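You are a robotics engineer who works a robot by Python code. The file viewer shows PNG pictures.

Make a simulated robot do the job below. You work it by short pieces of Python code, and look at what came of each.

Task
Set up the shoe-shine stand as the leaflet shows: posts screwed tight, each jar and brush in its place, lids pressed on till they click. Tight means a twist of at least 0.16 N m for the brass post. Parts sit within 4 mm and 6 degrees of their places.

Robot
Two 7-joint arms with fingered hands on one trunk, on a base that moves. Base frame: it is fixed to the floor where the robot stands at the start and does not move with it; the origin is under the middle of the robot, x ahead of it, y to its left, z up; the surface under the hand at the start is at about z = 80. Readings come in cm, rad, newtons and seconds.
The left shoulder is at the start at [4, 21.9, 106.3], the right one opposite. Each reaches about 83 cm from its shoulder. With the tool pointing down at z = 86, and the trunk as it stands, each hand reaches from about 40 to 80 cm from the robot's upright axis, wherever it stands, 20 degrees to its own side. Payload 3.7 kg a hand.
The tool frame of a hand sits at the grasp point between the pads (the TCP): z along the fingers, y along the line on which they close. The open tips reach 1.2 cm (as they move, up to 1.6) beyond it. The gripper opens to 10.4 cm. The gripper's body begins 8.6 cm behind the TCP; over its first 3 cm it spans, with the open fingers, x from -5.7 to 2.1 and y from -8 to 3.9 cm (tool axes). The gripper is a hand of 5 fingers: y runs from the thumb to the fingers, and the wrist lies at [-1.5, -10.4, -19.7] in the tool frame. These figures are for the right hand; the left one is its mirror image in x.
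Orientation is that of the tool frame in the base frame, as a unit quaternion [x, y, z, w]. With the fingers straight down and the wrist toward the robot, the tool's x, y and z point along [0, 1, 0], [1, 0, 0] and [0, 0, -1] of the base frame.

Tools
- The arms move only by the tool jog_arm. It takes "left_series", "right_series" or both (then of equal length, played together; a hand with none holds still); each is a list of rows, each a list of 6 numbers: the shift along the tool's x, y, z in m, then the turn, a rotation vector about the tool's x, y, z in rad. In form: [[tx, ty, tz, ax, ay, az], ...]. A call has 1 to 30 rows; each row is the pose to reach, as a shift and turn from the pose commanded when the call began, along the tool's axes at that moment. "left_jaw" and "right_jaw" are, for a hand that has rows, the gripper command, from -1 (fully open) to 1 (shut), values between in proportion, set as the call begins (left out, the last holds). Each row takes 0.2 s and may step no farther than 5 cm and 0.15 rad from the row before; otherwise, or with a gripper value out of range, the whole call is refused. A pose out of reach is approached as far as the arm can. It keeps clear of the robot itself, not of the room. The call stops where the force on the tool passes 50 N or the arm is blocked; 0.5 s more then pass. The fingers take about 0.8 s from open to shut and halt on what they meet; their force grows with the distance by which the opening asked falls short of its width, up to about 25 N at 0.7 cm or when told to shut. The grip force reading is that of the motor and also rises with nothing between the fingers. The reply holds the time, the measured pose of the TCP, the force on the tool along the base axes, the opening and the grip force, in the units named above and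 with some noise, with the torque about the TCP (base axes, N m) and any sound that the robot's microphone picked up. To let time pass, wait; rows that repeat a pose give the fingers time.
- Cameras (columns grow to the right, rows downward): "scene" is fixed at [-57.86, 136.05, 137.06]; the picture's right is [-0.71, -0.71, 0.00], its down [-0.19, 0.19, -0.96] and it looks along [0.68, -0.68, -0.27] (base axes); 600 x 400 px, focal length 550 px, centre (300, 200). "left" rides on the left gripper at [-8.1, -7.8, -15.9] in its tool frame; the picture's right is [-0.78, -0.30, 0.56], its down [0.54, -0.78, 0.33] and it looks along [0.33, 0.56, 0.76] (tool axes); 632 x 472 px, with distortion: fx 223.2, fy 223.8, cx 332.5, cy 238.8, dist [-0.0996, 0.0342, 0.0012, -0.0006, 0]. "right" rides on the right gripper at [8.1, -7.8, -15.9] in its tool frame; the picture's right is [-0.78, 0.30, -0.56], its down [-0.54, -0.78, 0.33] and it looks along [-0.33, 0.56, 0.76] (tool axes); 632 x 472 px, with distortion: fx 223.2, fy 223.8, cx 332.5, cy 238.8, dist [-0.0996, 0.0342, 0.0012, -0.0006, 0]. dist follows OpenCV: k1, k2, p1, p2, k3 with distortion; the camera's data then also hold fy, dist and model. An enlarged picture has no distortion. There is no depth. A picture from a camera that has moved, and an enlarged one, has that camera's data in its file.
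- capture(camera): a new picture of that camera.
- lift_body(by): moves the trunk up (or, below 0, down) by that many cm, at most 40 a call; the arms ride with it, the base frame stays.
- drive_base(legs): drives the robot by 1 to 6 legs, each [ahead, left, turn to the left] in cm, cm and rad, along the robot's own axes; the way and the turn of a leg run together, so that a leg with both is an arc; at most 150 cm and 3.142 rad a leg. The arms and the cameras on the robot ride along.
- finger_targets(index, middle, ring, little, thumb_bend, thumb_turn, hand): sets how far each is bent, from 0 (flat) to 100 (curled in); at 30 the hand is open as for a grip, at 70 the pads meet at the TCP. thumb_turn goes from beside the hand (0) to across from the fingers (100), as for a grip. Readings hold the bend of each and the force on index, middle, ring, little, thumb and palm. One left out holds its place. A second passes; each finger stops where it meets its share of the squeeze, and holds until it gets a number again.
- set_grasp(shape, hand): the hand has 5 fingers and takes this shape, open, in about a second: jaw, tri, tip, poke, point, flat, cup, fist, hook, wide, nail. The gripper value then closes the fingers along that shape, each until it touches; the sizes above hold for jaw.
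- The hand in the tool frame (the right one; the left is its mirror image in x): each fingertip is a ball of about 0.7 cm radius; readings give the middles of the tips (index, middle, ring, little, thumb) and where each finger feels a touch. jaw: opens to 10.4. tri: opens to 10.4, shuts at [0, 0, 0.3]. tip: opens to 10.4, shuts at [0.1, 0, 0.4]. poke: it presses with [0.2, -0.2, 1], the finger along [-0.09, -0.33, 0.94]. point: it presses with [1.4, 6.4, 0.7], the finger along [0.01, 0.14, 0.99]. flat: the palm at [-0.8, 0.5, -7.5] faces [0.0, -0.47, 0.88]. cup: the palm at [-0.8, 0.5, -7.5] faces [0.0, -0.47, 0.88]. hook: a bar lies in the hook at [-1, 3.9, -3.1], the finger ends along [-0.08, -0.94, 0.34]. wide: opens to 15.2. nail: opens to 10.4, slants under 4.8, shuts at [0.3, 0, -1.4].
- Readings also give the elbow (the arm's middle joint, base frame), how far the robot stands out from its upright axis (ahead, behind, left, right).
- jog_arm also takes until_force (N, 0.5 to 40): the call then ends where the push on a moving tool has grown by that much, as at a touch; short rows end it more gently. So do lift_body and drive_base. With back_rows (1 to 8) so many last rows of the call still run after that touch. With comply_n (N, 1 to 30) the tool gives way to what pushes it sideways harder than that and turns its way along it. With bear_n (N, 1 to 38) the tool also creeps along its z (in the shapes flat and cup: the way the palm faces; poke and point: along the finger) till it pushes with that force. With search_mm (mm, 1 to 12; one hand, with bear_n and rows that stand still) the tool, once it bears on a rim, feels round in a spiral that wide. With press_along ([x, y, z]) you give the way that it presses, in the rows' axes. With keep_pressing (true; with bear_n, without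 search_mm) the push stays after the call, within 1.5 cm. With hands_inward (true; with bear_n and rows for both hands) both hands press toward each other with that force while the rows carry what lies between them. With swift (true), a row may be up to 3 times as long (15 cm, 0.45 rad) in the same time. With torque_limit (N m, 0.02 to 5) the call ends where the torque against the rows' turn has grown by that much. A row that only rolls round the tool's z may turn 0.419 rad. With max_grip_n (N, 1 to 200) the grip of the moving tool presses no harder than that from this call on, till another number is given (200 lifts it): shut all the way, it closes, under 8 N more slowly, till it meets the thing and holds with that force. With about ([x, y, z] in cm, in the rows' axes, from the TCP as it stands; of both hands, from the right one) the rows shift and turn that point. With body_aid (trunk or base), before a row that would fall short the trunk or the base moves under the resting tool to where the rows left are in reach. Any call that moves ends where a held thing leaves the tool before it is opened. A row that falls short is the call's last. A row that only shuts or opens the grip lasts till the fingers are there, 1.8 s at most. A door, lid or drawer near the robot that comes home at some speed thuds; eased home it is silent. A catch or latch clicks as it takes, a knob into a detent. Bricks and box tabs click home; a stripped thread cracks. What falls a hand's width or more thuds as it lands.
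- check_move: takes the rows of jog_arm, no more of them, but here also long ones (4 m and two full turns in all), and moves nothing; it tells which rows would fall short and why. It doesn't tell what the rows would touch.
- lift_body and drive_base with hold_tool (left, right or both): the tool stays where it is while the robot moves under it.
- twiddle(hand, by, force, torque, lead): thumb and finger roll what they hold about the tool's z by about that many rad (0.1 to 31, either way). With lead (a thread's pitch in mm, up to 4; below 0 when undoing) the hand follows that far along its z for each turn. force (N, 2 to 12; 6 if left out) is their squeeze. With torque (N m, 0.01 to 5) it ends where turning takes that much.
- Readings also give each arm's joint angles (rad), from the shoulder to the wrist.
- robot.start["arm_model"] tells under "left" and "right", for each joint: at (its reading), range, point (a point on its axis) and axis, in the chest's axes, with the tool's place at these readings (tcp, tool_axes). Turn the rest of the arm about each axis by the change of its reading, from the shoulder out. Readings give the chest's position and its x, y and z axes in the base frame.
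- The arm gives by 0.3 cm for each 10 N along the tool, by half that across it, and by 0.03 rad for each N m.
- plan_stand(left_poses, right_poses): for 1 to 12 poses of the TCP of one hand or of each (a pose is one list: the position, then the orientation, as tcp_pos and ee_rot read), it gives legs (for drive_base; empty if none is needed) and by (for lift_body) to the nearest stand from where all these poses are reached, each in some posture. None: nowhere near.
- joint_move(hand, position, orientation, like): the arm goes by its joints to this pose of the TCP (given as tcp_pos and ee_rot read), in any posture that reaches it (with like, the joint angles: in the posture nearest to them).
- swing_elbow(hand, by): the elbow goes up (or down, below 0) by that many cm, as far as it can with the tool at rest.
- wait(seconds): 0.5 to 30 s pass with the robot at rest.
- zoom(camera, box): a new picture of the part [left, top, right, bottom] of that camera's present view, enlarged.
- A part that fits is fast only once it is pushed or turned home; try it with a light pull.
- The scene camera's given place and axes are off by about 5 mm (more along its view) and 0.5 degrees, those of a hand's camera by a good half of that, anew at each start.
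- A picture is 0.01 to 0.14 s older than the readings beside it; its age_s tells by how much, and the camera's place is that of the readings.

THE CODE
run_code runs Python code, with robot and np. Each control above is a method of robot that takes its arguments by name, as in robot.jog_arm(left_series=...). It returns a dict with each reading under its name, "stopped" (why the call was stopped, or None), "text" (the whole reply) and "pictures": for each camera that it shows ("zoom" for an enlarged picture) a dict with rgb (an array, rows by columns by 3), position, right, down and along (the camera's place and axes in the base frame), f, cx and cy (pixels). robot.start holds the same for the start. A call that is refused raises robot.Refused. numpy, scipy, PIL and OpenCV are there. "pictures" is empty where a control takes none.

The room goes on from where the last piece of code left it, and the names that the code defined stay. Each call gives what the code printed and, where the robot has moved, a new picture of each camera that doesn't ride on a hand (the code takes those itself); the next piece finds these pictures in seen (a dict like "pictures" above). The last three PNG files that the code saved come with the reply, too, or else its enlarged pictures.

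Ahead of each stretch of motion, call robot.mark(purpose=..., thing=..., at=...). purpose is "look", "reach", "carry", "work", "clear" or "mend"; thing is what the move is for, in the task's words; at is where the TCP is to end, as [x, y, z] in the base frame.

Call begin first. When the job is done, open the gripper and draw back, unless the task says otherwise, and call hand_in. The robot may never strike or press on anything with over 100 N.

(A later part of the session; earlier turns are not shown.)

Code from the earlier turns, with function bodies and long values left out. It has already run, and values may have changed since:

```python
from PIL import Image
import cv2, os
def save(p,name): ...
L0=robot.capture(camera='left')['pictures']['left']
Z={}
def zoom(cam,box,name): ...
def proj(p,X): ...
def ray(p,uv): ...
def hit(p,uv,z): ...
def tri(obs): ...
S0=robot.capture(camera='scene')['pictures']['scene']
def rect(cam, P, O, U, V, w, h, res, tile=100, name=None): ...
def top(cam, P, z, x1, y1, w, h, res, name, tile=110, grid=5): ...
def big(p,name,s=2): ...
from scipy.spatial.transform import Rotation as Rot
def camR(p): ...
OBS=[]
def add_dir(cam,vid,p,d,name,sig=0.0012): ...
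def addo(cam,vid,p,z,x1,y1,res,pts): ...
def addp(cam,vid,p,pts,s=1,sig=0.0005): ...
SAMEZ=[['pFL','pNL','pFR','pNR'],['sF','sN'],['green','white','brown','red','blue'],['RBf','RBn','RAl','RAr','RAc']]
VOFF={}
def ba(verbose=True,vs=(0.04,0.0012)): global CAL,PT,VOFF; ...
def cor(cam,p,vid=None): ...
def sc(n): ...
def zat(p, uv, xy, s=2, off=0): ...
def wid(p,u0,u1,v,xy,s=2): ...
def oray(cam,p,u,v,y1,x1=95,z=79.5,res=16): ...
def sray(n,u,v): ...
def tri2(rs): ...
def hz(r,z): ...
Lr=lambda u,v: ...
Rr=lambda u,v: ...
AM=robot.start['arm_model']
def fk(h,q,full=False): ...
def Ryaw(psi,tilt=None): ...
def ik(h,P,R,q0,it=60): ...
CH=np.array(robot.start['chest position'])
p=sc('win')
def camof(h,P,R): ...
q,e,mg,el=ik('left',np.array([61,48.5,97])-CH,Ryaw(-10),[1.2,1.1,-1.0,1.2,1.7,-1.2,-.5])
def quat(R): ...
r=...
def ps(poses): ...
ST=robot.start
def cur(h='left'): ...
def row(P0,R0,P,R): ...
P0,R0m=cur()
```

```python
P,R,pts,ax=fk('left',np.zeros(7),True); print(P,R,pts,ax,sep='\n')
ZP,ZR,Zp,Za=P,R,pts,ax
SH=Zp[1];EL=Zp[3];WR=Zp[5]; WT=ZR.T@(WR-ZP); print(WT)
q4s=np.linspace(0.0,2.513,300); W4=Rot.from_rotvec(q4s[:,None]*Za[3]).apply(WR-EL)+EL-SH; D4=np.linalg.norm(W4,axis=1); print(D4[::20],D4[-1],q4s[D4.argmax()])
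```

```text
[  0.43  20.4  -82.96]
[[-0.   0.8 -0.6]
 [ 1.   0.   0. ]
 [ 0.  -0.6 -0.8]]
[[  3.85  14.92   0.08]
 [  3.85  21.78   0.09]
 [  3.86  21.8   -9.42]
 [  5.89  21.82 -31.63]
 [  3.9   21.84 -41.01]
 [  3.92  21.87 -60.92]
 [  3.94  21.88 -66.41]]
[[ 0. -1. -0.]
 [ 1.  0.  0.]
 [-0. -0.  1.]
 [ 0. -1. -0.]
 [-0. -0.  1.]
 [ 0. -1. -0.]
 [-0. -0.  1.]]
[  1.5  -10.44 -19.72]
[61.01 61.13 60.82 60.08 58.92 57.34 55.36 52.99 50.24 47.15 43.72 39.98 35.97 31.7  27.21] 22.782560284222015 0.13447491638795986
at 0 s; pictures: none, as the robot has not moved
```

```python
RG=np.array(AM['left']['range'])
def aik(P,R,ch,n=72):
    # all swivel solutions in the natural family; returns q (n,7), elbow (n,3)
    W=np.asarray(P)-ch+R@WT-SH; d=np.linalg.norm(W); i0=D4.argmax()
    if d>D4[i0] or d<D4[-1]: return None
    q4=np.interp(-d,-D4[i0:],q4s[i0:]); w=Rot.from_rotvec(q4*Za[3]).apply(WR-EL)+EL-SH
    Ra=Rot.align_vectors([W],[w])[0]; Rs=Rot.from_rotvec(np.linspace(0,2*np.pi,n,endpoint=False)[:,None]*W/d)*Ra
    e=Rs.as_euler('YXZ'); q=np.zeros((n,7)); q[:,0]=-e[:,0];q[:,1]=e[:,1];q[:,2]=e[:,2];q[:,3]=q4
    Rw=(Rs*Rot.from_rotvec(q4*Za[3])).inv()*Rot.from_matrix(R@ZR.T); e=Rw.as_euler('ZYZ'); q[:,4]=e[:,0];q[:,5]=-e[:,1];q[:,6]=e[:,2]
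    alt=q.copy(); alt[:,0]=(q[:,0]+2*np.pi)%(2*np.pi)-np.pi; alt[:,1]=np.pi-q[:,1]; alt[:,2]=(q[:,2]+2*np.pi)%(2*np.pi)-np.pi
    q=np.vstack([q,alt]); el=Rs.apply(EL-SH)+SH+ch; el=np.vstack([el,el])
    return q,el
def best(P,psi,ch):
    s=aik(P,Ryaw(psi) if np.isscalar(psi) else psi,np.asarray(ch,float))
    if s is None: return -1,None,None
    q,el=s; mg=np.minimum(q-RG[:,0],RG[:,1]-q); mg[:,3]=np.minimum(q[:,3]-0.35,RG[3,1]-q[:,3]+0.1); m=mg.min(1); m[(q[:,2]>0.3)|(el[:,2]<95)]=-1
    i=(m+0.01*mg.sum(1)).argmax(); return m[i],q[i],el[i]
m,q,el=best([64.4,49,85.5],-10,[6,0,118]);print(m,q,el,fk('left',q)[0]+[6,0,118])
LP=dict(P1=([64.4,49,85.5],-15),sF=([64.2,-5.9,90],-35),sF2=([64.2,-5.9,90],-70),P2=([41.9,43.2,85.5],-20),RA=([40.7,23.8,81],3),RAt=([58.4,8.3,85],-88.6),RB=([75.2,42,81],-79),RBt=([59,-20.5,85],-88.6),black=([46.2,50.2,84.5],-30),red=([41.9,-9.9,84.5],-70),brown=([39.5,6.9,84.5],-60),greent=([64.3,-20.4,89],-70),l1=([81.4,34.6,81],-15),l4=([40.5,-3,81],-65),l6=([44,-29.3,81],-70),bb=([76.1,50.6,82.5],-81),bbt=([58.5,1.7,86.5],-88.6),tan=([35.1,44.9,82.5],9.7),tant=([58.9,-13.9,86.5],-88.6),foot=([53.6,34.6,82],0),foott=([58.7,-6,93],-88.6))
print(' '*16,' '.join('%6s'%n for n in LP))
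for dz in (6,11,16):
  for dx,dy in ((6,0),(9,0),(12,0),(14,0),(14,-3),(17,10),(17,20),(18,24)):
    print('%4d %4d %4d  '%(dx,dy,dz),' '.join('%6.2f'%best(P,psi,CH+[dx,dy,dz])[0] for P,psi in LP.values()))
```

```text
0.6486613336510861 [ 0.7   0.66  0.    1.    0.83 -1.24 -0.55] [ 27.55  41.38 100.4 ] [64.42 48.97 85.51]
                     P1     sF    sF2     P2     RA    RAt     RB    RBt  black    red  brown greent     l1     l4     l6     bb    bbt    tan   tant   foot  foott
   6    0    6     0.69   0.61   0.57   0.57   0.13   0.91  -1.00   0.08   0.82   0.66   0.27  -1.00  -1.00   0.49   0.08  -1.00   0.83   0.32   0.37   0.66   0.63
   9    0    6     0.86   0.65   0.65   0.50  -1.00   0.96  -1.00   0.20   0.82   0.57   0.16   0.16  -1.00   0.40   0.09  -1.00   0.89   0.27   0.44   0.56   0.69
  12    0    6     1.00   0.69   0.71   0.43  -1.00   0.97  -1.00   0.27   0.74   0.48  -1.00   0.24   0.27   0.31   0.09  -1.00   0.95   0.22   0.50   0.46   0.74
  14    0    6     1.08   0.71   0.74   0.39  -1.00   0.87  -1.00   0.31   0.69   0.43  -1.00   0.28   0.48   0.26   0.09  -1.00   0.91   0.20   0.52   0.39   0.77
  14   -3    6     0.97   0.80   0.82   0.49  -1.00   0.87  -1.00   0.41   0.70   0.35  -1.00   0.39   0.38   0.20   0.18  -1.00   0.89   0.30   0.62   0.45   0.85
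  17   10    6     0.78   0.42   0.47  -1.00  -1.00   0.83   0.36  -0.04   0.40   0.33  -1.00  -0.07   0.86   0.44  -0.28  -1.00   0.73  -1.00   0.23   0.18   0.50
  17   20    6     0.61   0.08   0.13  -1.00  -1.00   0.62   0.61  -1.00   0.14   0.03   0.38  -1.00   0.88   0.23  -1.00   0.30   0.42  -1.00  -0.23   0.19   0.16
  18   24    6     0.53  -0.07  -0.02  -1.00   0.20   0.51   0.73  -1.00  -1.00  -0.10   0.33  -1.00   0.87   0.10  -1.00   0.53   0.30  -1.00  -1.00   0.20   0.02
   6    0   11     0.62   0.60   0.56   0.63   0.23   0.93  -1.00  -0.04   0.91   0.71   0.34  -1.00  -1.00   0.57   0.06  -1.00   0.81   0.40   0.35   0.73   0.62
   9    0   11     0.80   0.65   0.63   0.55   0.15   1.00  -1.00   0.17   0.71   0.63   0.24   0.13  -1.00   0.48   0.08  -1.00   0.87   0.35   0.43   0.63   0.69
  12    0   11     0.94   0.68   0.69   0.49  -1.00   1.02  -1.00   0.25   0.70   0.54   0.15   0.23   0.07   0.40   0.09  -1.00   0.93   0.31   0.48   0.53   0.74
  14    0   11     1.03   0.70   0.73   0.45  -1.00   0.93  -1.00   0.29   0.68   0.49  -1.00   0.27   0.35   0.35   0.09  -1.00   0.96   0.29   0.51   0.47   0.76
  14   -3   11     0.92   0.79   0.81   0.55  -1.00   0.92  -1.00   0.39   0.64   0.42  -1.00   0.37   0.23   0.30   0.19  -1.00   0.93   0.38   0.60   0.53   0.85
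  17   10   11     0.84   0.41   0.47   0.12  -1.00   0.89   0.19  -0.07   0.47   0.35   0.18  -0.10   0.77   0.52  -0.29  -1.00   0.72  -1.00   0.22   0.27   0.49
  17   20   11     0.66   0.07   0.12  -1.00   0.21   0.61   0.51  -1.00   0.22   0.05   0.44  -1.00   0.79   0.26  -1.00   0.15   0.41  -1.00  -0.31   0.28   0.16
  18   24   11     0.58  -0.08  -0.03  -1.00   0.23   0.50   0.64  -1.00   0.12  -0.09   0.38  -1.00   0.83   0.13  -1.00   0.42   0.29  -1.00  -1.00   0.29   0.02
   6    0   16     0.51   0.58   0.53   0.71   0.35   0.84  -1.00  -1.00   0.98   0.70   0.43  -1.00  -1.00   0.68   0.04  -1.00   0.77   0.50   0.30   0.83   0.61
   9    0   16     0.70   0.63   0.61   0.64   0.28   0.99  -1.00   0.10   0.76   0.71   0.34   0.07  -1.00   0.59   0.06  -1.00   0.84   0.46   0.39   0.73   0.67
  12    0   16     0.85   0.67   0.67   0.58   0.22   1.05  -1.00   0.21   0.49   0.63   0.26   0.20  -1.00   0.52   0.08  -1.00   0.90   0.42   0.46   0.64   0.72
  14    0   16     0.94   0.69   0.71   0.54   0.18   1.01  -1.00   0.26   0.47   0.58   0.21   0.25   0.12   0.47   0.09  -1.00   0.94   0.40   0.49   0.58   0.75
  14   -3   16     0.83   0.78   0.79   0.63   0.20   1.00  -1.00   0.36   0.44   0.51   0.19   0.35  -1.00   0.42   0.19  -1.00   1.01   0.49   0.58   0.63   0.84
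  17   10   16     0.91   0.40   0.45   0.23   0.17   0.88  -1.00  -0.13   0.56   0.38   0.28  -0.16   0.64   0.60  -0.33  -1.00   0.70   0.15   0.19   0.39   0.49
  17   20   16     0.74   0.06   0.10  -1.00   0.33   0.59   0.33  -1.00   0.32   0.07   0.53  -1.00   0.67   0.28  -1.00  -1.00   0.39  -1.00  -1.00   0.40   0.15
  18   24   16     0.66  -0.10  -0.07  -1.00   0.27   0.48   0.49  -1.00   0.23  -0.07   0.42  -1.00   0.71   0.15  -1.00   0.24   0.27  -1.00  -1.00   0.41   0.00
at 0 s; pictures: none, as the robot has not moved
```

```python
LOG=[]
def upd(r,show=True):
    global ST
    ST=r; LOG.append({k:v for k,v in r.items() if k!='pictures'})
    if show:
        P,R=cur(); psi=np.degrees(np.arctan2(R[1,1],R[0,1]))
        print('t %.1f'%r['clock'],'tcp',P,'psi %.1f'%psi,'zax',np.round(R[:2,2]*57.3,1),'F',r['left_contact_force'],'T',r['left_wrist_torque'],'gap',r['left_finger_gap'],'ff',r['left_finger forces'],'stop:',r['stopped'])
        ex=[l for l in r['text'].split('\n') if not l.startswith(('left_','right_','clock','trunk travel','robot x','stands out','chest '))]
        if ex: print('   >>',' | '.join(ex))
    return r
def fl(a): return [float(v) for v in a]
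qR=np.array([2.05,0.1,-1.05,1.2,-2.05,1.8,-2.27])
Pr,Rr_,pts,_=fk('right',qR,True); print(Pr+CH,pts[3]+CH,camof('right',Pr+CH,Rr_))
robot.mark(purpose='reach',thing='brass post (far)',at=[64.4,49.0,86.0])
upd(robot.lift_body(by=15))
ch=np.array(ST['chest position']); CA=np.array(ST['chest axes']).T
r=upd(robot.joint_move(hand='right',position=fl(CA@Pr+ch),orientation=fl(quat(CA@Rr_)),like=fl(qR)))
print(r['right_tcp_pos'],r['right_elbow'],r['right_joint angles'],r['stands out'])
upd(robot.drive_base(legs=[[7,0,0]]))
r=upd(robot.set_grasp(shape='tip',hand='left'))
print(r['text'])
```

```text
[ 52.41   1.19 123.1 ] [ 31.7  -23.3  121.93] (array([ 40.99,   8.22, 137.23]), array([ 0.72, -0.26, -0.64]))
t 2.4 tcp [ 41.36  32.15 126.77] psi 0.2 zax [-0.2 -0. ] F [0.5, 0.1, 0.4] T [0.03, -0.01, 0.01] gap 10.35 ff [0.0, 0.0, 0.0, 0.0, 0.0, 0.1] stop: None
t 4.7 tcp [ 41.5   32.02 126.91] psi 0.2 zax [-0.2 -0. ] F [-1.1, 0.0, -0.5] T [0.0, -0.01, -0.02] gap 10.35 ff [0.1, 0.1, 0.0, 0.0, 0.0, 0.1] stop: None
[52.54, 0.93, 137.95] [28.74, -25.34, 140.74] [2.211, 0.171, -1.335, 1.204, -1.784, 1.628, -2.21] [59.9, 30.6, 56.1, 32.5]
t 6.3 tcp [ 48.65  32.14 126.82] psi -0.0 zax [-0.3 -0.2] F [0.4, 0.0, -0.6] T [-0.01, -0.03, -0.01] gap 10.38 ff [0.0, 0.0, 0.0, 0.0, 0.1, 0.0] stop: None
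t 7.2 tcp [ 48.32  32.25 126.91] psi -0.0 zax [-0.2 -0.2] F [0.2, -0.6, -0.8] T [-0.01, -0.03, -0.02] gap 9.75 ff [0.0, 0.0, 0.1, 0.0, 0.0, 0.0] stop: None
clock: 7.2
left_tcp_pos: [48.32, 32.25, 126.91]
left_ee_rot: [0.707, 0.707, -0.002, 0.0]
left_contact_force: [0.2, -0.6, -0.8]
left_wrist_torque: [-0.01, -0.03, -0.02]
left_finger_gap: 9.75
left_grip_force: 0.1
left_shape: tip
left_bend: [31.0, 92.0, 92.0, 93.0, 33.0, 97.0]
left_finger forces: [0.0, 0.0, 0.1, 0.0, 0.0, 0.0]
left_fingertips: [[-0.02, 5.78, 0.21], [0.89, -0.33, -4.64], [2.52, -0.78, -5.05], [3.57, -0.97, -5.63], [0.01, -5.92, 0.27]]
left_joint angles: [-0.038, 2.142, 0.559, 1.906, 1.929, -1.248, 0.616]
left_elbow: [13.22, 47.96, 139.03]
right_tcp_pos: [59.55, 0.99, 137.96]
right_ee_rot: [0.668, 0.738, 0.069, 0.066]
right_contact_force: [-0.2, 1.4, 0.3]
right_wrist_torque: [0.0, -0.01, 0.03]
right_finger_gap: 10.35
right_grip_force: 0.0
right_shape: jaw
right_bend: [30.0, 30.0, 30.0, 30.0, 30.0, 97.0]
right_finger forces: [0.0, 0.2, 0.0, 0.1, 0.0, 0.0]
right_fingertips: [[0.7, 5.79, 0.31], [-1.12, 5.89, 0.4], [-2.78, 5.91, 0.03], [-4.38, 5.67, -1.91], [-0.02, -5.85, 0.17]]
right_joint angles: [2.211, 0.171, -1.335, 1.206, -1.784, 1.628, -2.21]
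right_elbow: [36.03, -25.57, 140.95]
trunk travel left (down, up): [-45.0, 2.1]
robot x, y, heading: [6.6, -0.39, -0.001]
stands out: [59.9, 30.7, 56.2, 32.4]
chest position: [7.06, 0.19, 121.28]
chest axes: [[1.0, -0.0008, -0.0014], [0.0008, 1.0, -0.0017], [0.0014, 0.0017, 1.0]]
at 7 s; pictures: scene
```

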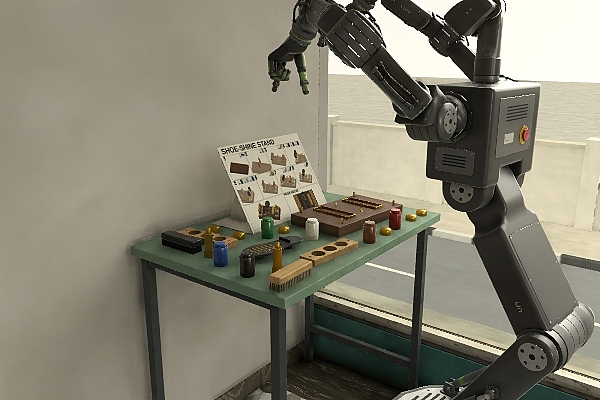

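```python
def cap(cam): return robot.capture(camera=cam)['pictures'][cam]
np.set_printoptions(precision=4)
for i in range(3):
    rr=robot.capture(camera='left'); q=rr['pictures']['left']; print(q['position'],q['along'],q['right'],rr['taken'])
print(rr['text'])
np.set_printoptions(precision=2)
L1=cap('left');R1=cap('right')
print(L1['position']-L0['position'])
a=top('left',cor('left',L1),84,90,60,90,62,18,'tl.png',tile=105);b=top('right',cor('right',R1),84,90,60,95,62,18,'tr.png',tile=105)
```

```text
[ 40.57  24.04 142.82] [ 0.5554  0.3326 -0.7622] [-0.2967 -0.777  -0.5552] 
[ 40.57  24.04 142.82] [ 0.5554  0.3326 -0.7622] [-0.2967 -0.777  -0.5552] 
[ 40.57  24.04 142.82] [ 0.5554  0.3326 -0.7622] [-0.2967 -0.777  -0.5552] 
taken
[ 6.94 -0.02 14.96]
at 44 s; pictures: tl.png, tr.png
```

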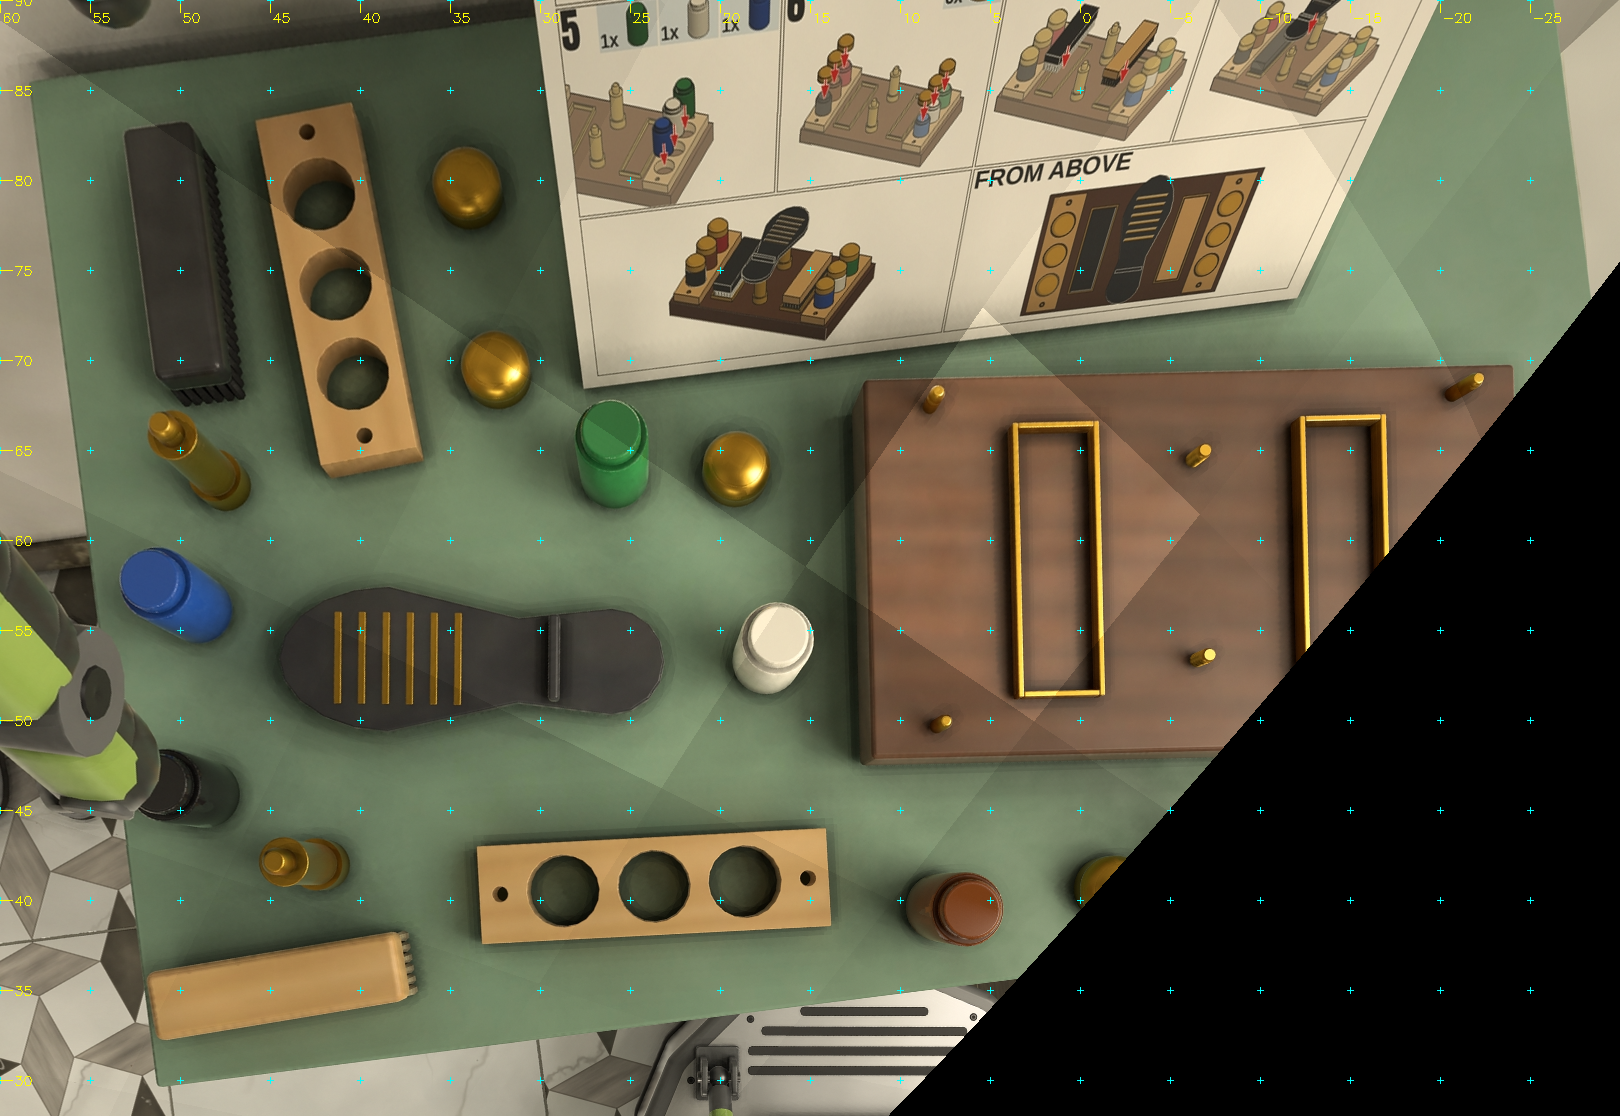

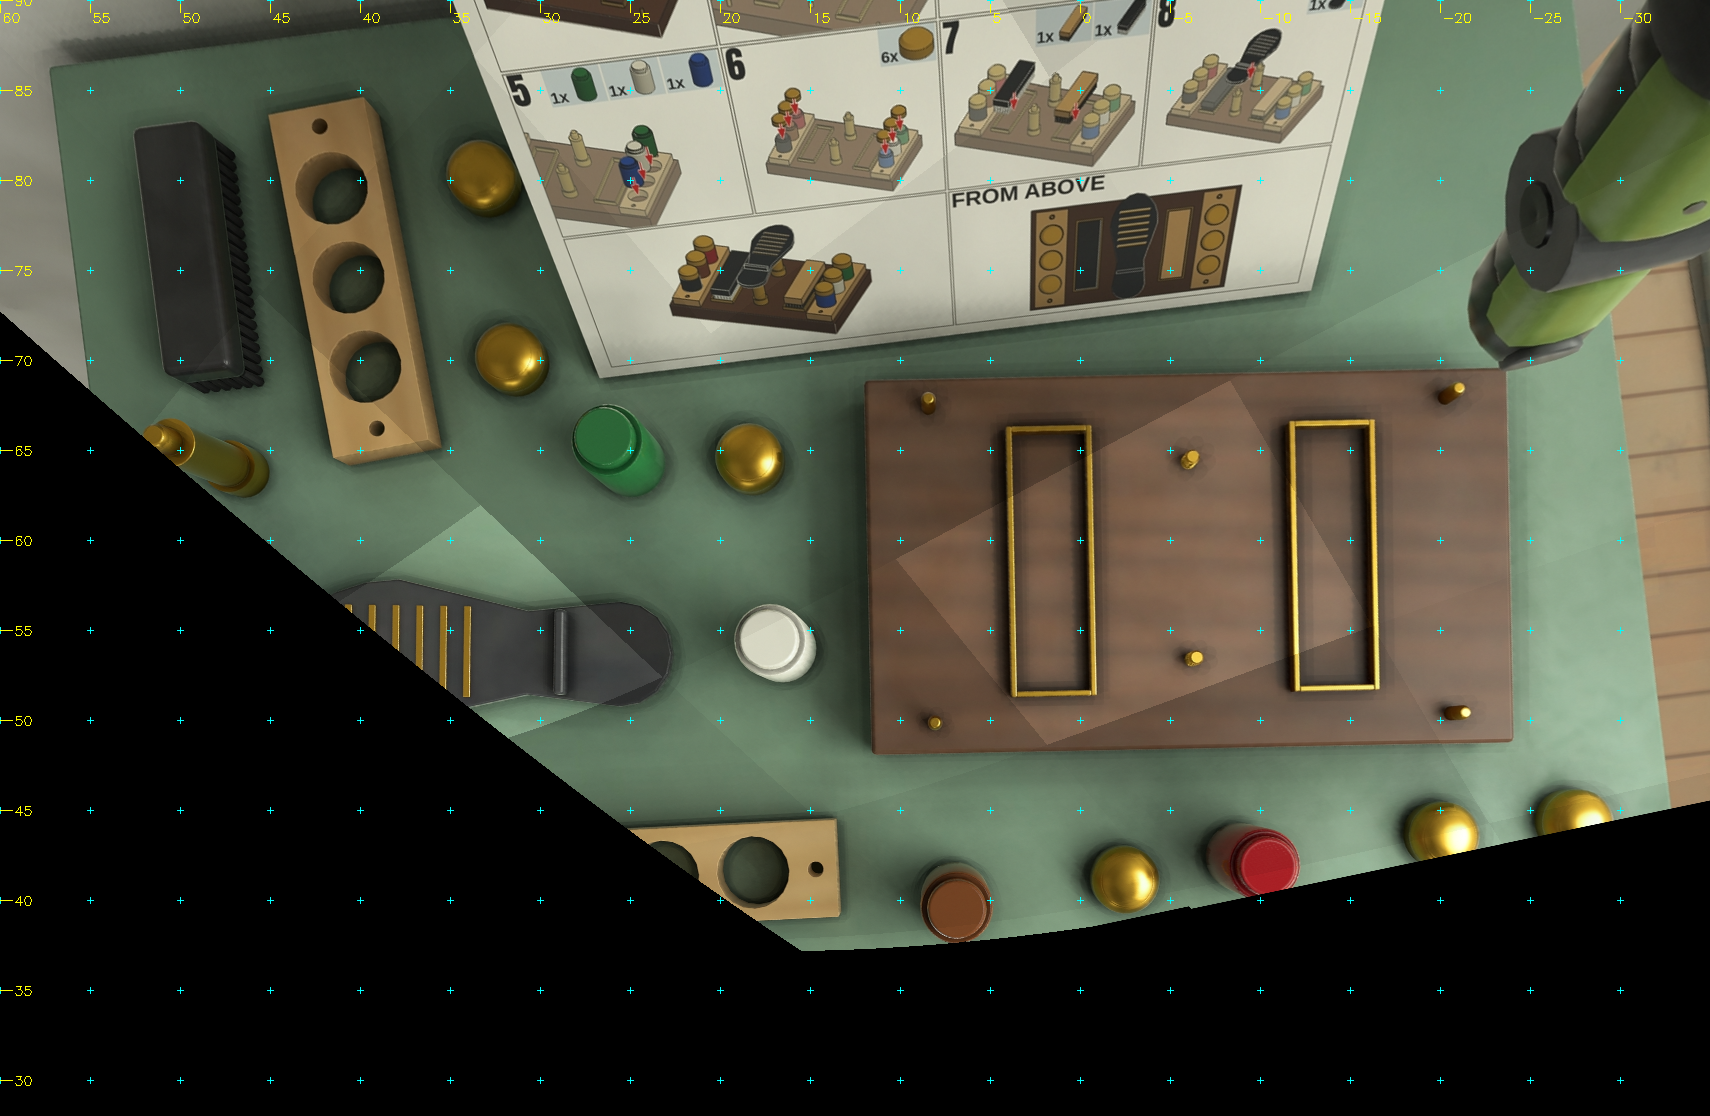

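```python
def addo2(cam,vid,p,pc,z,x1,y1,res,pts,sig=0.0010):
    for n,(u,v) in pts.items():
        d=np.array([x1-v/res,y1-u/res,z])-pc['position']; OBS.append((cam,vid,np.array(p['position'],float),camR(p),camR(pc).T@d/np.linalg.norm(d),n,sig))
addo2('left','L1',L1,cor('left',L1),84,90,60,18,dict(pFL=(937,392),pNL=(945,720),sF=(1205,450),sN=(1210,654),pFR=(1478,379),green=(610,429),white=(779,634),brown=(970,908),blue=(152,577),RBf=(307,132),RBn=(364,436),RAl=(500,894),RAr=(807,878),P1=(159,424),P2=(273,862),RAc=(825,828)))
addo2('right','R1',R1,cor('right',R1),84,90,60,18,dict(pFL=(928,398),pNL=(935,722),sF=(1192,457),sN=(1197,658),pFR=(1459,387),pNR=(1465,712),green=(605,436),white=(769,639),brown=(957,908),red=(1268,866),RBf=(319,126),RBn=(376,428),RAr=(815,869),RAc=(836,819)))
addp('scene','S',Z['sb'],dict(P2=(568,171)),2); SAMEZ.append(['P1','P2'])
ba(vs=(0.015,0.0003))
# tool pose from the (noise free) camera pose
def ortho(M): u,s,vt=np.linalg.svd(M); return u@vt
RM=ortho(np.array([[-0.7768,-0.2962,0.556],[0.534,-0.7775,0.332],[0.334,0.5548,0.762]]).T); TM=np.array([-8.1,-7.8,-15.9])
def tool_of(p): R=camR(p)@RM.T; return p['position']-R@TM,R
print(tool_of(L0),tool_of(L1))
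ch=np.array(ST['chest position'])
m,q,el=best([63.5,48.5,96],-15,ch);print(m,q,el)
for s in np.linspace(0,1,9):
    P,R,pts,ax=fk('left',np.array(ST['left_joint angles'])*(1-s)+q*s,True); print(P+ch,R[:,2],pts[3]+ch)
```

```text
left [ 0.14 -0.04  0.47] [-0.18 -0.08  0.26]
right [ 0.4  -0.62 -0.12] [-0.27 -0.5  -0.15]
scene [-0.12 -0.03 -0.52] [0.32 0.35 0.04]
P1 [64.67 49.33 88.31] [0.25 0.26 0.22] L0:0.05 S:0.02 L1:0.06
P2 [42.15 43.53 88.31] [0.23 0.24 0.22] L1:0.00 S:0.01
RAc [44.33 13.96 81.71] [0.23 0.23 0.22] L0:0.09 R0:0.19 S:0.01 L1:0.11 R1:0.04
RAl [40.49 32.8  81.71] [0.22 0.23 0.22] L0:0.01 S:0.02 L1:0.02
RAr [41.43 15.13 81.71] [0.23 0.23 0.22] L0:0.01 S:0.03 L1:0.04 R1:0.08
RBf [84.28 43.87 81.72] [0.29 0.29 0.22] L0:0.05 R0:0.13 S:0.04 L1:0.10 R1:0.12
RBn [66.86 40.56 81.71] [0.26 0.26 0.22] L0:0.01 S:0.04 L1:0.08 R1:0.06
blue [57.41 50.8  86.15] [0.24 0.26 0.22] L0:0.04 S:0.04 L1:0.04
brown [39.77  7.07 86.15] [0.23 0.23 0.22] L0:0.04 R0:0.06 S:0.08 L1:0.02 R1:0.06
green [65.27 26.25 86.15] [0.25 0.25 0.22] L0:0.06 R0:0.05 S:0.05 L1:0.07 R1:0.14
pFL [67.52  8.69 85.66] [0.26 0.25 0.23] L0:0.05 R0:0.04 S:0.02 L1:0.01 R1:0.04
pFR [ 68.12 -20.19  85.66] [0.29 0.28 0.23] L0:0.12 R0:0.02 S:0.03 L1:0.13 R1:0.05
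pNL [49.85  8.25 85.66] [0.23 0.23 0.23] L0:0.00 R0:0.05 S:0.04 L1:0.02 R1:0.05
pNR [ 50.48 -20.63  85.66] [0.26 0.26 0.23] R0:0.07 S:0.05 R1:0.10
red [42.14 -9.78 86.15] [0.24 0.24 0.22] R0:0.03 S:0.07 R1:0.06
sF [64.48 -5.79 85.22] [0.27 0.26 0.24] L0:0.04 R0:0.03 S:0.03 L1:0.14 R1:0.08
sN [53.44 -6.09 85.22] [0.25 0.25 0.24] L0:0.06 R0:0.02 S:0.05 L1:0.13 R1:0.04
white [54.35 17.32 86.15] [0.24 0.23 0.22] L0:0.03 R0:0.10 S:0.04 L1:0.07 R1:0.07
(array([ 41.43,  32.16, 111.96]), array([[-0.,  1.,  0.],
       [ 1.,  0., -0.],
       [-0.,  0., -1.]])) (array([ 48.38,  32.12, 126.91]), array([[ 0.,  1.,  0.],
       [ 1., -0., -0.],
       [-0.,  0., -1.]]))
0.8236027755057224 [ 0.85  1.02 -0.55  1.17  1.32 -1.15 -0.37] [ 25.09  48.52 111.17]
[ 48.04  31.95 127.21] [ 0.  0. -1.] [ 13.26  48.06 139.37]
[ 49.37  39.06 127.21] [ 0.08 -0.04 -1.  ] [ 11.69  50.42 135.51]
[ 50.27  45.5  125.24] [ 0.13 -0.08 -0.99] [ 11.02  52.18 131.25]
[ 51.22  50.62 121.49] [ 0.15 -0.1  -0.98] [ 11.32  53.27 126.84]
[ 52.58  53.93 116.45] [ 0.14 -0.12 -0.98] [ 12.58  53.69 122.56]
[ 54.55  55.23 110.75] [ 0.12 -0.13 -0.99] [ 14.75  53.4  118.64]
[ 57.12  54.54 105.07] [ 0.08 -0.11 -0.99] [ 17.68  52.43 115.32]
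[ 60.16  52.15 100.01] [ 0.03 -0.07 -1.  ] [ 21.2   50.79 112.79]
[63.48 48.51 96.01] [ 0. -0. -1.] [ 25.07  48.53 111.17]
at 44 s; pictures: none, as the robot has not moved
```

```python
m,q,el=best([64.0,49.2,95],-18,ch)
upd(robot.joint_move(hand='left',position=[64.0,49.2,95.0],orientation=fl(quat(Ryaw(-18))),like=fl(q)))
print(ST['left_joint angles'],ST['left_elbow'],ST['chest position'])
L2=cap('left'); print(tool_of(L2)); save(L2,'L2.png')
a=top('left',cor('left',L2),84,90,60,60,45,26,'tl.png',tile=130)
```

```text
t 49.3 tcp [64.01 49.16 95.08] psi -17.8 zax [-0.2 -0.1] F [0.5, -0.4, -0.5] T [0.04, 0.0, 0.02] gap 9.75 ff [0.0, 0.1, 0.0, 0.0, 0.0, 0.0] stop: None
[0.785, 0.901, -0.29, 1.105, 1.178, -1.272, -0.517] [26.56, 46.53, 108.38] [7.3, 0.25, 121.44]
(array([63.9 , 49.24, 95.03]), array([[ 0.31,  0.95, -0.  ],
       [ 0.95, -0.31, -0.  ],
       [-0.  , -0.  , -1.  ]]))
at 66 s; pictures: scene, L2.png, tl.png
```

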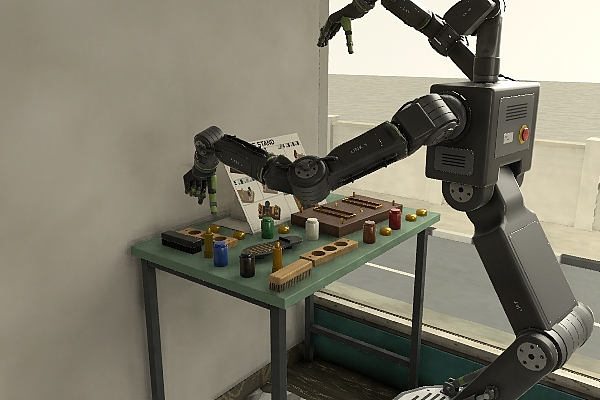

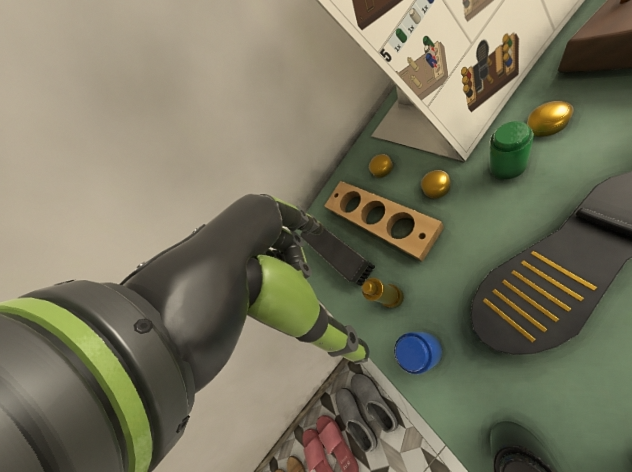

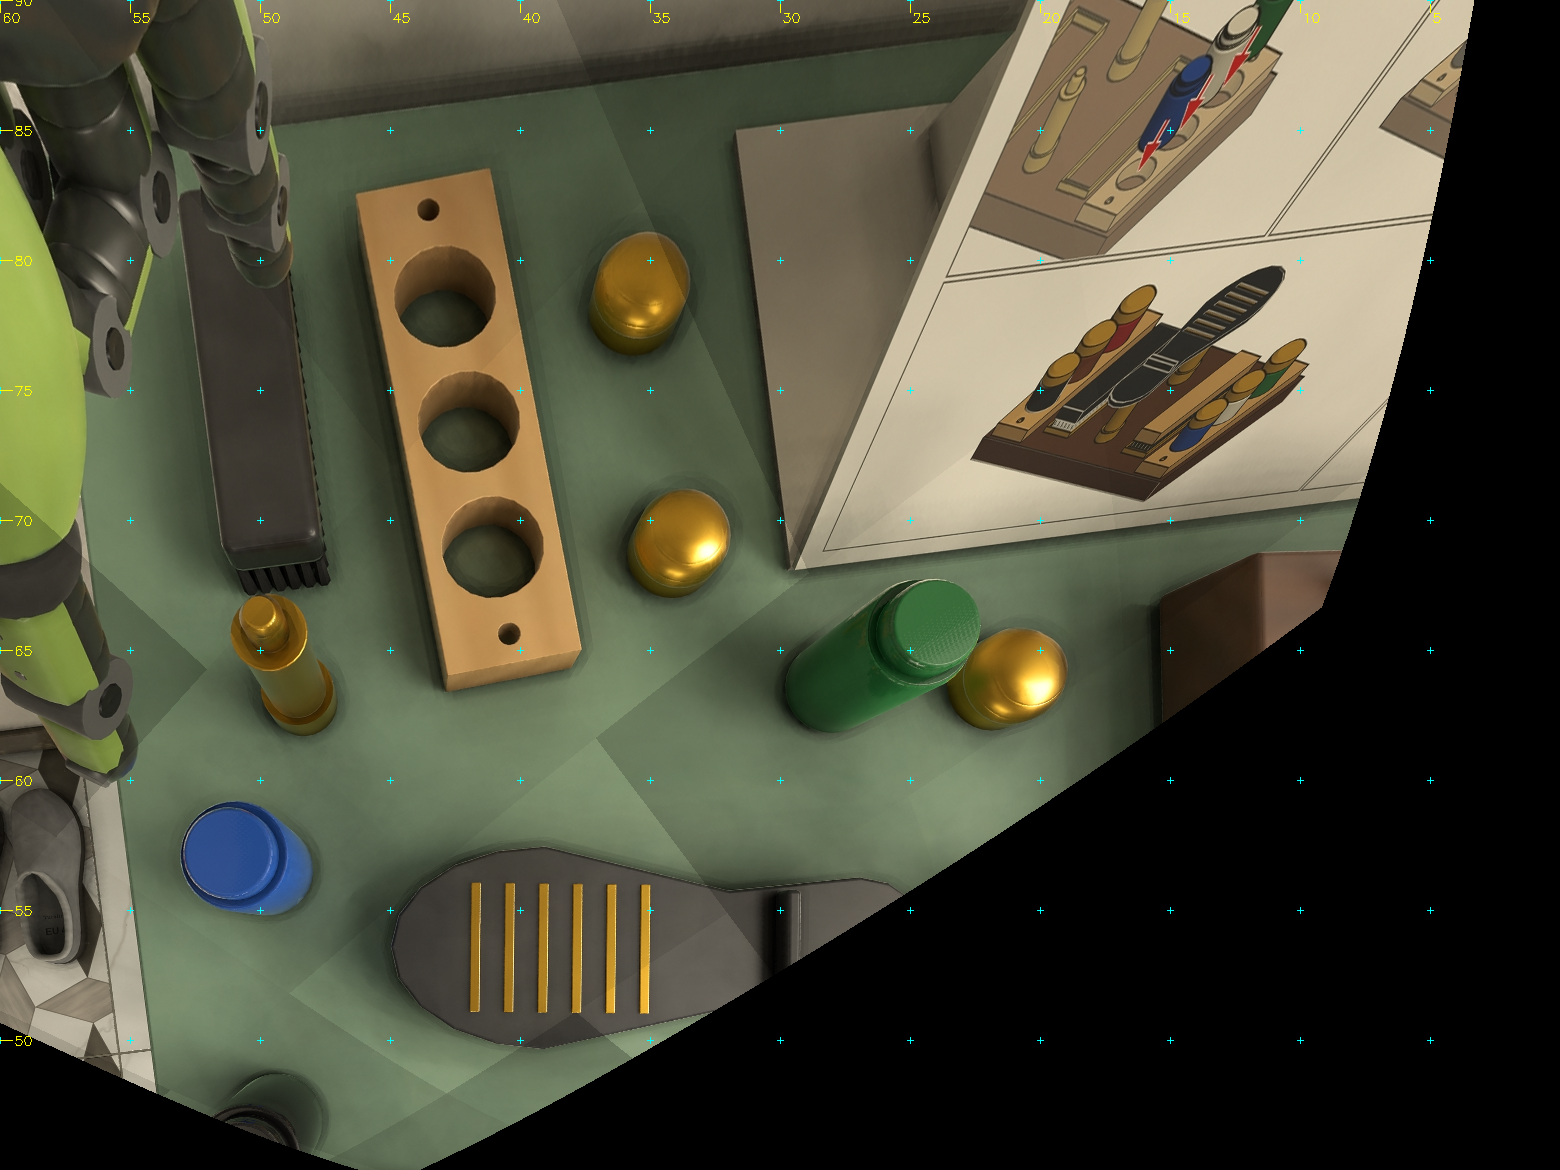

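```python
addo2('left','L2',L2,cor('left',L2),84,90,60,26,dict(green=(935,621),blue=(229,852),RBf=(428,209),RBn=(509,634),P1=(258,609)))
ba(vs=(0.05,0.0008)); print(VOFF)
def pose():
    # best estimate of the present tool pose: camera pose and reading
    p=cap('left'); P,R=tool_of(p); return P,R
def smooth_path(P0,R0,wps,vmax=4.0,wmax=0.13,rad=4.0,n=None,acc=2.5):
    # wps: list of (P,R); corners rounded; returns list of poses with eased timing
    Ps=[np.asarray(P0,float)]+[np.asarray(w[0],float) for w in wps]; Rs=[R0]+[Ryaw(w[1]) if np.isscalar(w[1]) else w[1] for w in wps]
    V=[np.r_[p,Rot.from_matrix(r@R0.T).as_rotvec()*vmax/wmax] for p,r in zip(Ps,Rs)]
    pts=[V[0]]
    for i in range(1,len(V)-1):
        a,b=V[i-1]-V[i],V[i+1]-V[i]; la,lb=np.linalg.norm(a[:3])+1e-9,np.linalg.norm(b[:3])+1e-9
        rr=wps[i-1][2] if len(wps[i-1])>2 else rad
        A_=V[i]+a*min(rr/la,0.5);B_=V[i]+b*min(rr/lb,0.5)
        for t in np.linspace(0,1,12): pts.append((1-t)**2*A_+2*t*(1-t)*V[i]+t*t*B_)
    pts.append(V[-1]); pts=np.array(pts); d=np.diff(pts,axis=0); s=np.r_[0,np.cumsum(np.maximum(np.linalg.norm(d[:,:3],axis=1),np.linalg.norm(d[:,3:],axis=1)))]
    L=s[-1]; N=n or 1
    while True:
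        k=np.arange(N)+0.5; w=np.minimum(1,np.minimum(k+0.3,N-k)/acc)
        if n or (w/w.sum()*L).max()<=vmax: break
        N+=1
    ss=np.cumsum(w)/w.sum()*L; out=np.stack([np.interp(ss,s,pts[:,j]) for j in range(6)],1)
    return [(o[:3],Rot.from_rotvec(o[3:]*wmax/vmax).as_matrix()@R0) for o in out]
def plan(wps,**k):
    P0,R0=pose(); path=smooth_path(P0,R0,wps,**k); return [row(P0,R0,P,R) for P,R in path],path
def go(wps,jaw=None,check=True,jk={},hold=0,**k):
    rows,path=plan(wps,**k); rows=rows+[rows[-1]]*hold
    assert len(rows)<=30,len(rows)
    if check:
        t=robot.check_move(left_series=rows)['text']
        if 'short' in t.split('\n')[0] and 'would fall short' in t: print(t); raise RuntimeError('short')
    a=dict(left_series=rows,**jk)
    if jaw is not None: a['left_jaw']=float(jaw)
    return upd(robot.jog_arm(**a))
def jawof(gap,full=10.4): return float(1-2*gap/full)
rows,path=plan([([64.6,49.3,91],-18),([64.6,49.3,86],-18)],vmax=2.0);print(np.array([p for p,_ in path]));print(robot.check_move(left_series=rows)['text'])
```

```text
left [0.16 0.28 0.44] [-0.17 -0.05  0.19]
right [ 0.03 -0.44 -0.49] [-0.21 -0.47 -0.19]
scene [ 0.19 -0.2   0.81] [0.37 0.35 0.02]
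P1 [64.11 49.14 88.76] [0.19 0.19 0.24] L0:0.05 S:0.05 L1:0.08 L2:0.02
P2 [41.8  43.39 88.76] [0.2  0.19 0.24] L1:0.01 S:0.01
RAc [43.96 14.14 82.27] [0.19 0.18 0.24] L0:0.08 R0:0.23 S:0.02 L1:0.12 R1:0.02
RAl [40.16 32.76 82.27] [0.19 0.18 0.24] L0:0.01 S:0.02 L1:0.02
RAr [41.09 15.3  82.27] [0.19 0.18 0.24] L0:0.01 S:0.02 L1:0.03 R1:0.05
RBf [83.45 43.74 82.27] [0.21 0.2  0.24] L0:0.04 R0:0.09 S:0.03 L1:0.05 R1:0.03 L2:0.01
RBn [66.16 40.44 82.27] [0.19 0.19 0.24] L0:0.04 S:0.02 L1:0.10 R1:0.07 L2:0.03
blue [56.77 50.62 86.64] [0.19 0.19 0.24] L0:0.07 S:0.05 L1:0.15 L2:0.03
brown [39.46  7.32 86.64] [0.19 0.18 0.24] L0:0.05 R0:0.04 S:0.08 L1:0.01 R1:0.02
green [64.7  26.31 86.64] [0.19 0.18 0.24] L0:0.07 R0:0.05 S:0.03 L1:0.04 R1:0.09 L2:0.02
pFL [66.92  8.94 86.16] [0.2  0.18 0.25] L0:0.03 R0:0.04 S:0.03 L1:0.04 R1:0.01
pFR [ 67.54 -19.65  86.16] [0.22 0.21 0.25] L0:0.08 R0:0.02 S:0.03 L1:0.08 R1:0.02
pNL [49.43  8.49 86.16] [0.19 0.18 0.25] L0:0.00 R0:0.05 S:0.03 L1:0.03 R1:0.03
pNR [ 50.08 -20.11  86.16] [0.21 0.21 0.25] R0:0.04 S:0.05 R1:0.04
red [41.82 -9.36 86.64] [0.2  0.2  0.24] R0:0.04 S:0.07 R1:0.04
sF [63.92 -5.39 85.74] [0.2  0.19 0.26] L0:0.03 R0:0.03 S:0.02 L1:0.10 R1:0.05
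sN [53.   -5.69 85.74] [0.2  0.19 0.26] L0:0.05 R0:0.02 S:0.05 L1:0.09 R1:0.03
white [53.87 17.47 86.64] [0.19 0.18 0.24] L0:0.02 R0:0.08 S:0.03 L1:0.06 R1:0.05
{'L0': array([-0.06, -0.05, -0.12,  0.  , -0.  , -0.  ]), 'L1': array([ 0.07,  0.06,  0.04, -0.  ,  0.  ,  0.  ]), 'L2': array([-0.  , -0.  ,  0.06,  0.  , -0.  ,  0.  ]), 'R0': array([-0.01, -0.  ,  0.01, -0.  ,  0.  ,  0.  ]), 'R1': array([ 0.01, -0.01, -0.02,  0.  , -0.  , -0.  ])}
[[64.   49.24 94.45]
 [64.23 49.27 93.12]
 [64.48 49.29 91.26]
 [64.59 49.3  89.38]
 [64.6  49.3  87.5 ]
 [64.6  49.3  86.38]
 [64.6  49.3  86.  ]]
every row is in reach
left fingertips at the last pose, as now bent (base frame): [[70.2, 47.5, 85.8], [64.7, 50.2, 90.7], [64.7, 51.9, 91.5], [65.0, 53.0, 92.1], [59.0, 51.1, 85.8]]
at 69 s; pictures: scene
```

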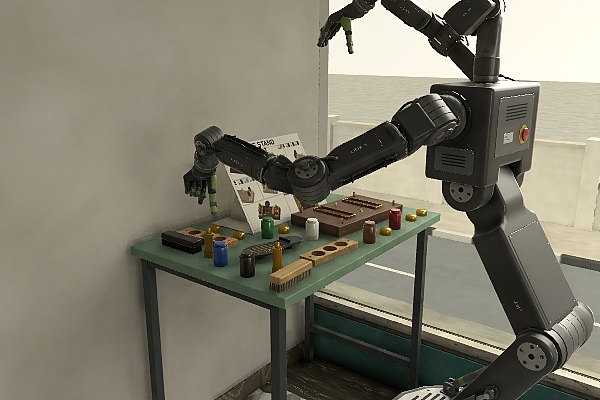

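```python
go([([64.25,49.2,91],-18),([64.25,49.2,86.4],-18)],jaw=jawof(4.8),vmax=2.0)
print(ST['left_fingertips'])
L3=cap('left');print(tool_of(L3))
def zc(cam,X,wpx=100,P=None):
    # zoom centred on a 3D point
    P=P or cap(cam); H,W=P['rgb'].shape[:2]; u,v=proj(cor(cam,P),np.asarray(X,float)); h=wpx*H/W
    l=float(np.clip(u-wpx/2,0,W-wpx));t=float(np.clip(v-h/2,0,H-h))
    return robot.zoom(camera=cam,box=[l,t,l+wpx,t+h])['pictures']['zoom']
def draw(p,cam,curves,name=None,s=2,vid=None,pc=None):
    im=cv2.resize(np.asarray(p['rgb']),None,fx=s,fy=s,interpolation=cv2.INTER_CUBIC); q=pc or cor(cam,p,vid)
    for c,col in curves:
        uv=proj(q,np.atleast_2d(c))*s-0.5
        for u,v in uv: cv2.circle(im,(int(round(u*8)),int(round(v*8))),8 if len(uv)>1 else 20,col,-1,cv2.LINE_AA,3)
    if name: Image.fromarray(im).save(name)
    return im
def circ(c,r,n=48,R=None):
    a=np.linspace(0,2*np.pi,n,endpoint=False); d=np.stack([r*np.cos(a),r*np.sin(a),0*a],1)
    return np.asarray(c,float)+(d if R is None else d@R.T)
def tips():
    P,R=pose(); return P+np.array(ST['left_fingertips'])@R.T
T=tips(); print(T)
X=PT['P1']; cv=[(circ(X,0.5),(255,0,0)),(circ(X-[0,0,1.55],1.2),(255,0,0)),(circ(X-[0,0,8.5],1.4),(255,0,0)),(T[0],(0,255,255)),(T[4],(0,255,255)),(circ(T[0],0.7,16),(0,255,255)),(circ(T[4],0.7,16),(0,255,255))]
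za=zc('left',X-[0,0,3],105); draw(za,'left',cv,'a.png'); zb=zc('scene',X-[0,0,2],70); draw(zb,'scene',cv,'b.png')
```

```text
t 73.5 tcp [64.32 49.21 86.36] psi -18.3 zax [0.1 0.1] F [-0.6, -0.1, 0.5] T [0.01, 0.03, 0.01] gap 4.73 ff [0.1, 0.0, 0.2, 0.0, 0.1, 0.0] stop: None
   >> left joints allow a turn about the tool's z of: [0.349, -2.269]
[[0.03, 3.09, 0.47], [0.93, -0.39, -4.7], [2.49, -0.7, -5.51], [3.59, -0.77, -6.24], [0.03, -3.19, 0.36]]
(array([64.18, 49.16, 86.39]), array([[ 0.31,  0.95,  0.  ],
       [ 0.95, -0.31,  0.  ],
       [ 0.  ,  0.  , -1.  ]]))
[[67.12 48.22 85.92]
 [64.09 50.16 91.09]
 [64.28 51.74 91.9 ]
 [64.56 52.8  92.64]
 [61.16 50.19 86.02]]
at 73 s; pictures: scene, a.png, b.png
```

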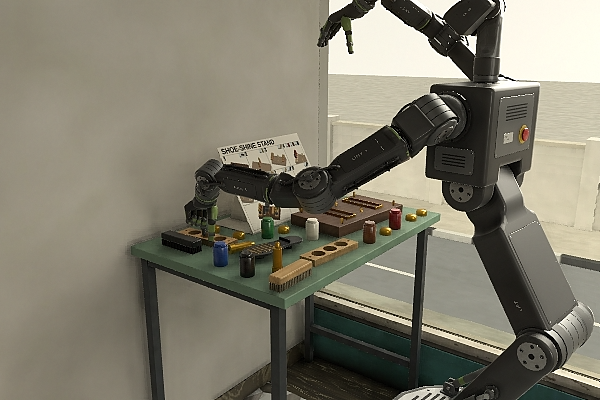

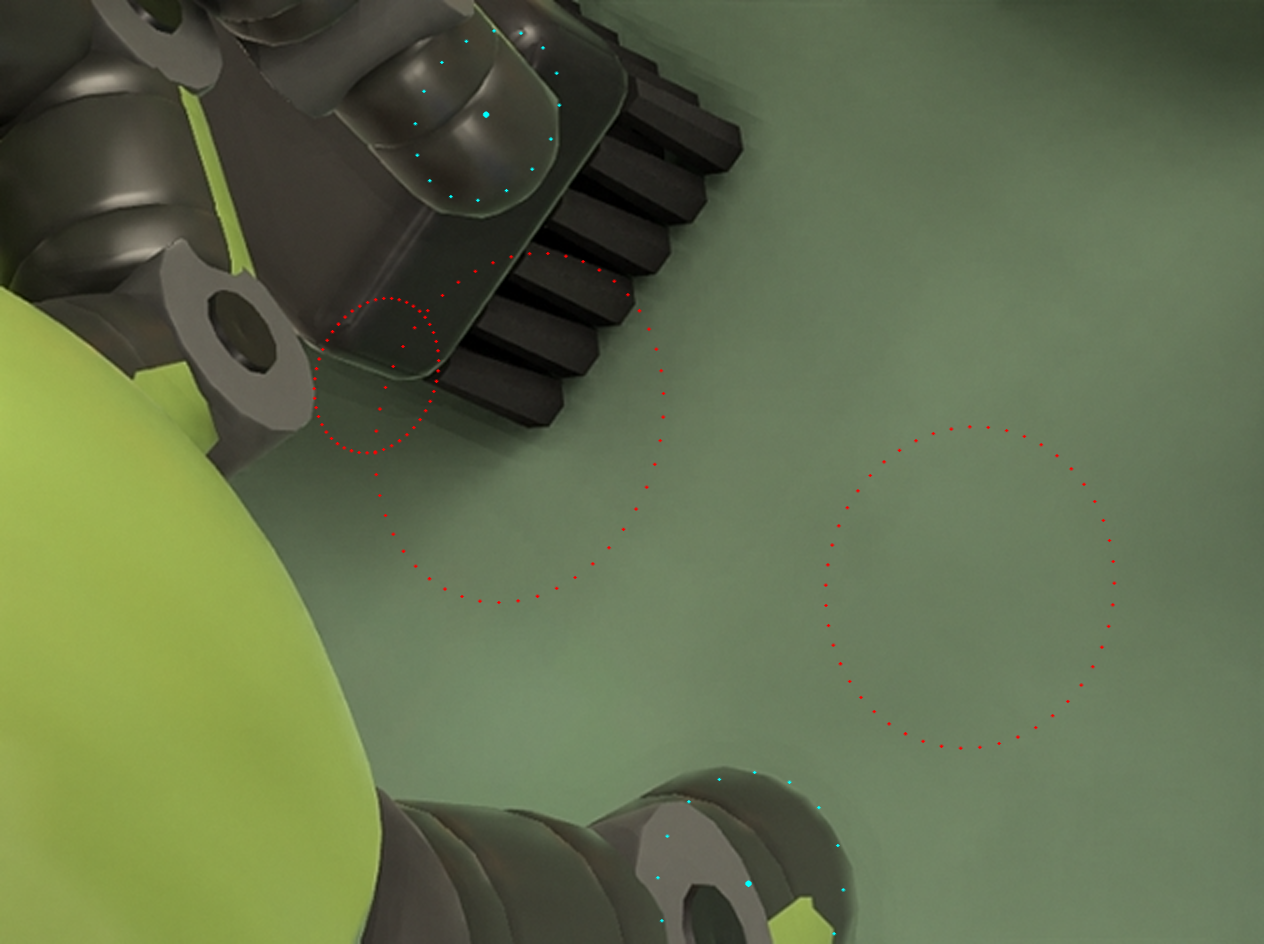

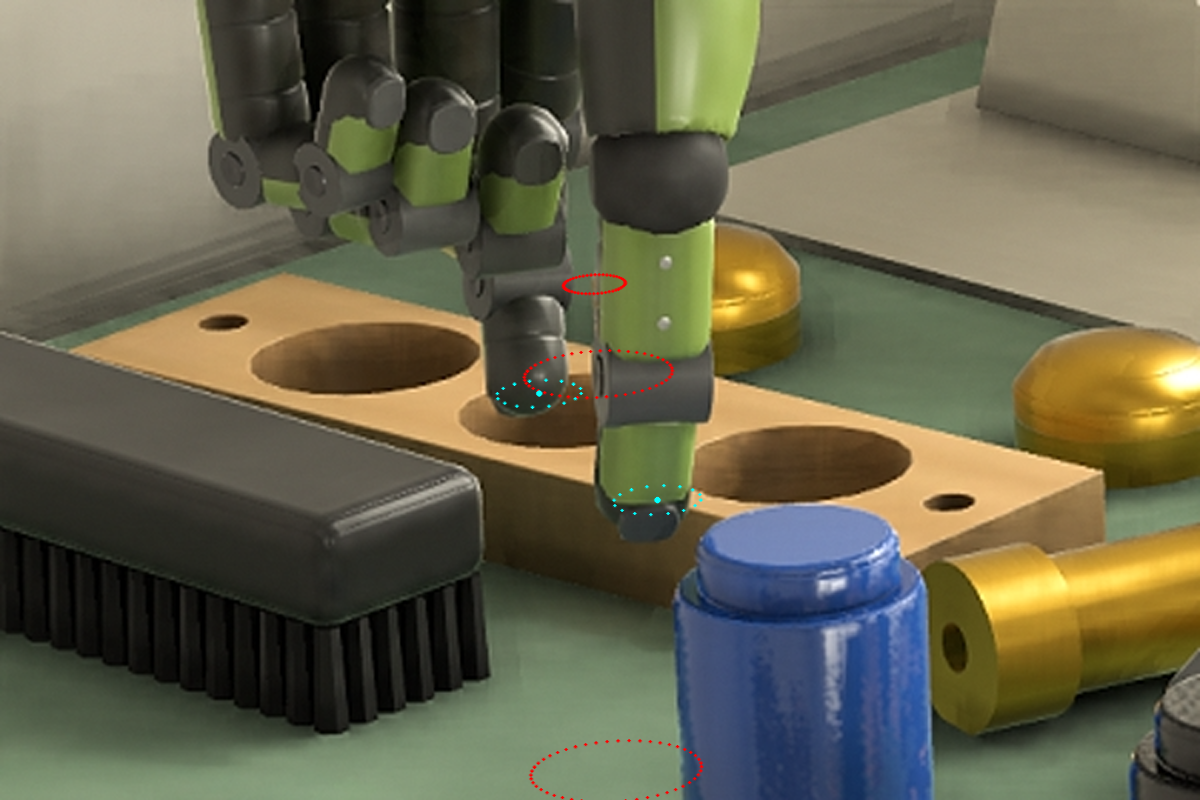

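```python
L3=cap('left');R3=cap('right');save(L3,'L3.png')
b=top('right',cor('right',R3),81.2,90,60,50,45,26,'tr.png',tile=105)
Z['s5']=robot.zoom(camera='scene',box=[180,205,290,278])['pictures']['zoom'];big(Z['s5'],'s5.png')
```

```text
at 73 s; pictures: L3.png, tr.png, s5.png
```

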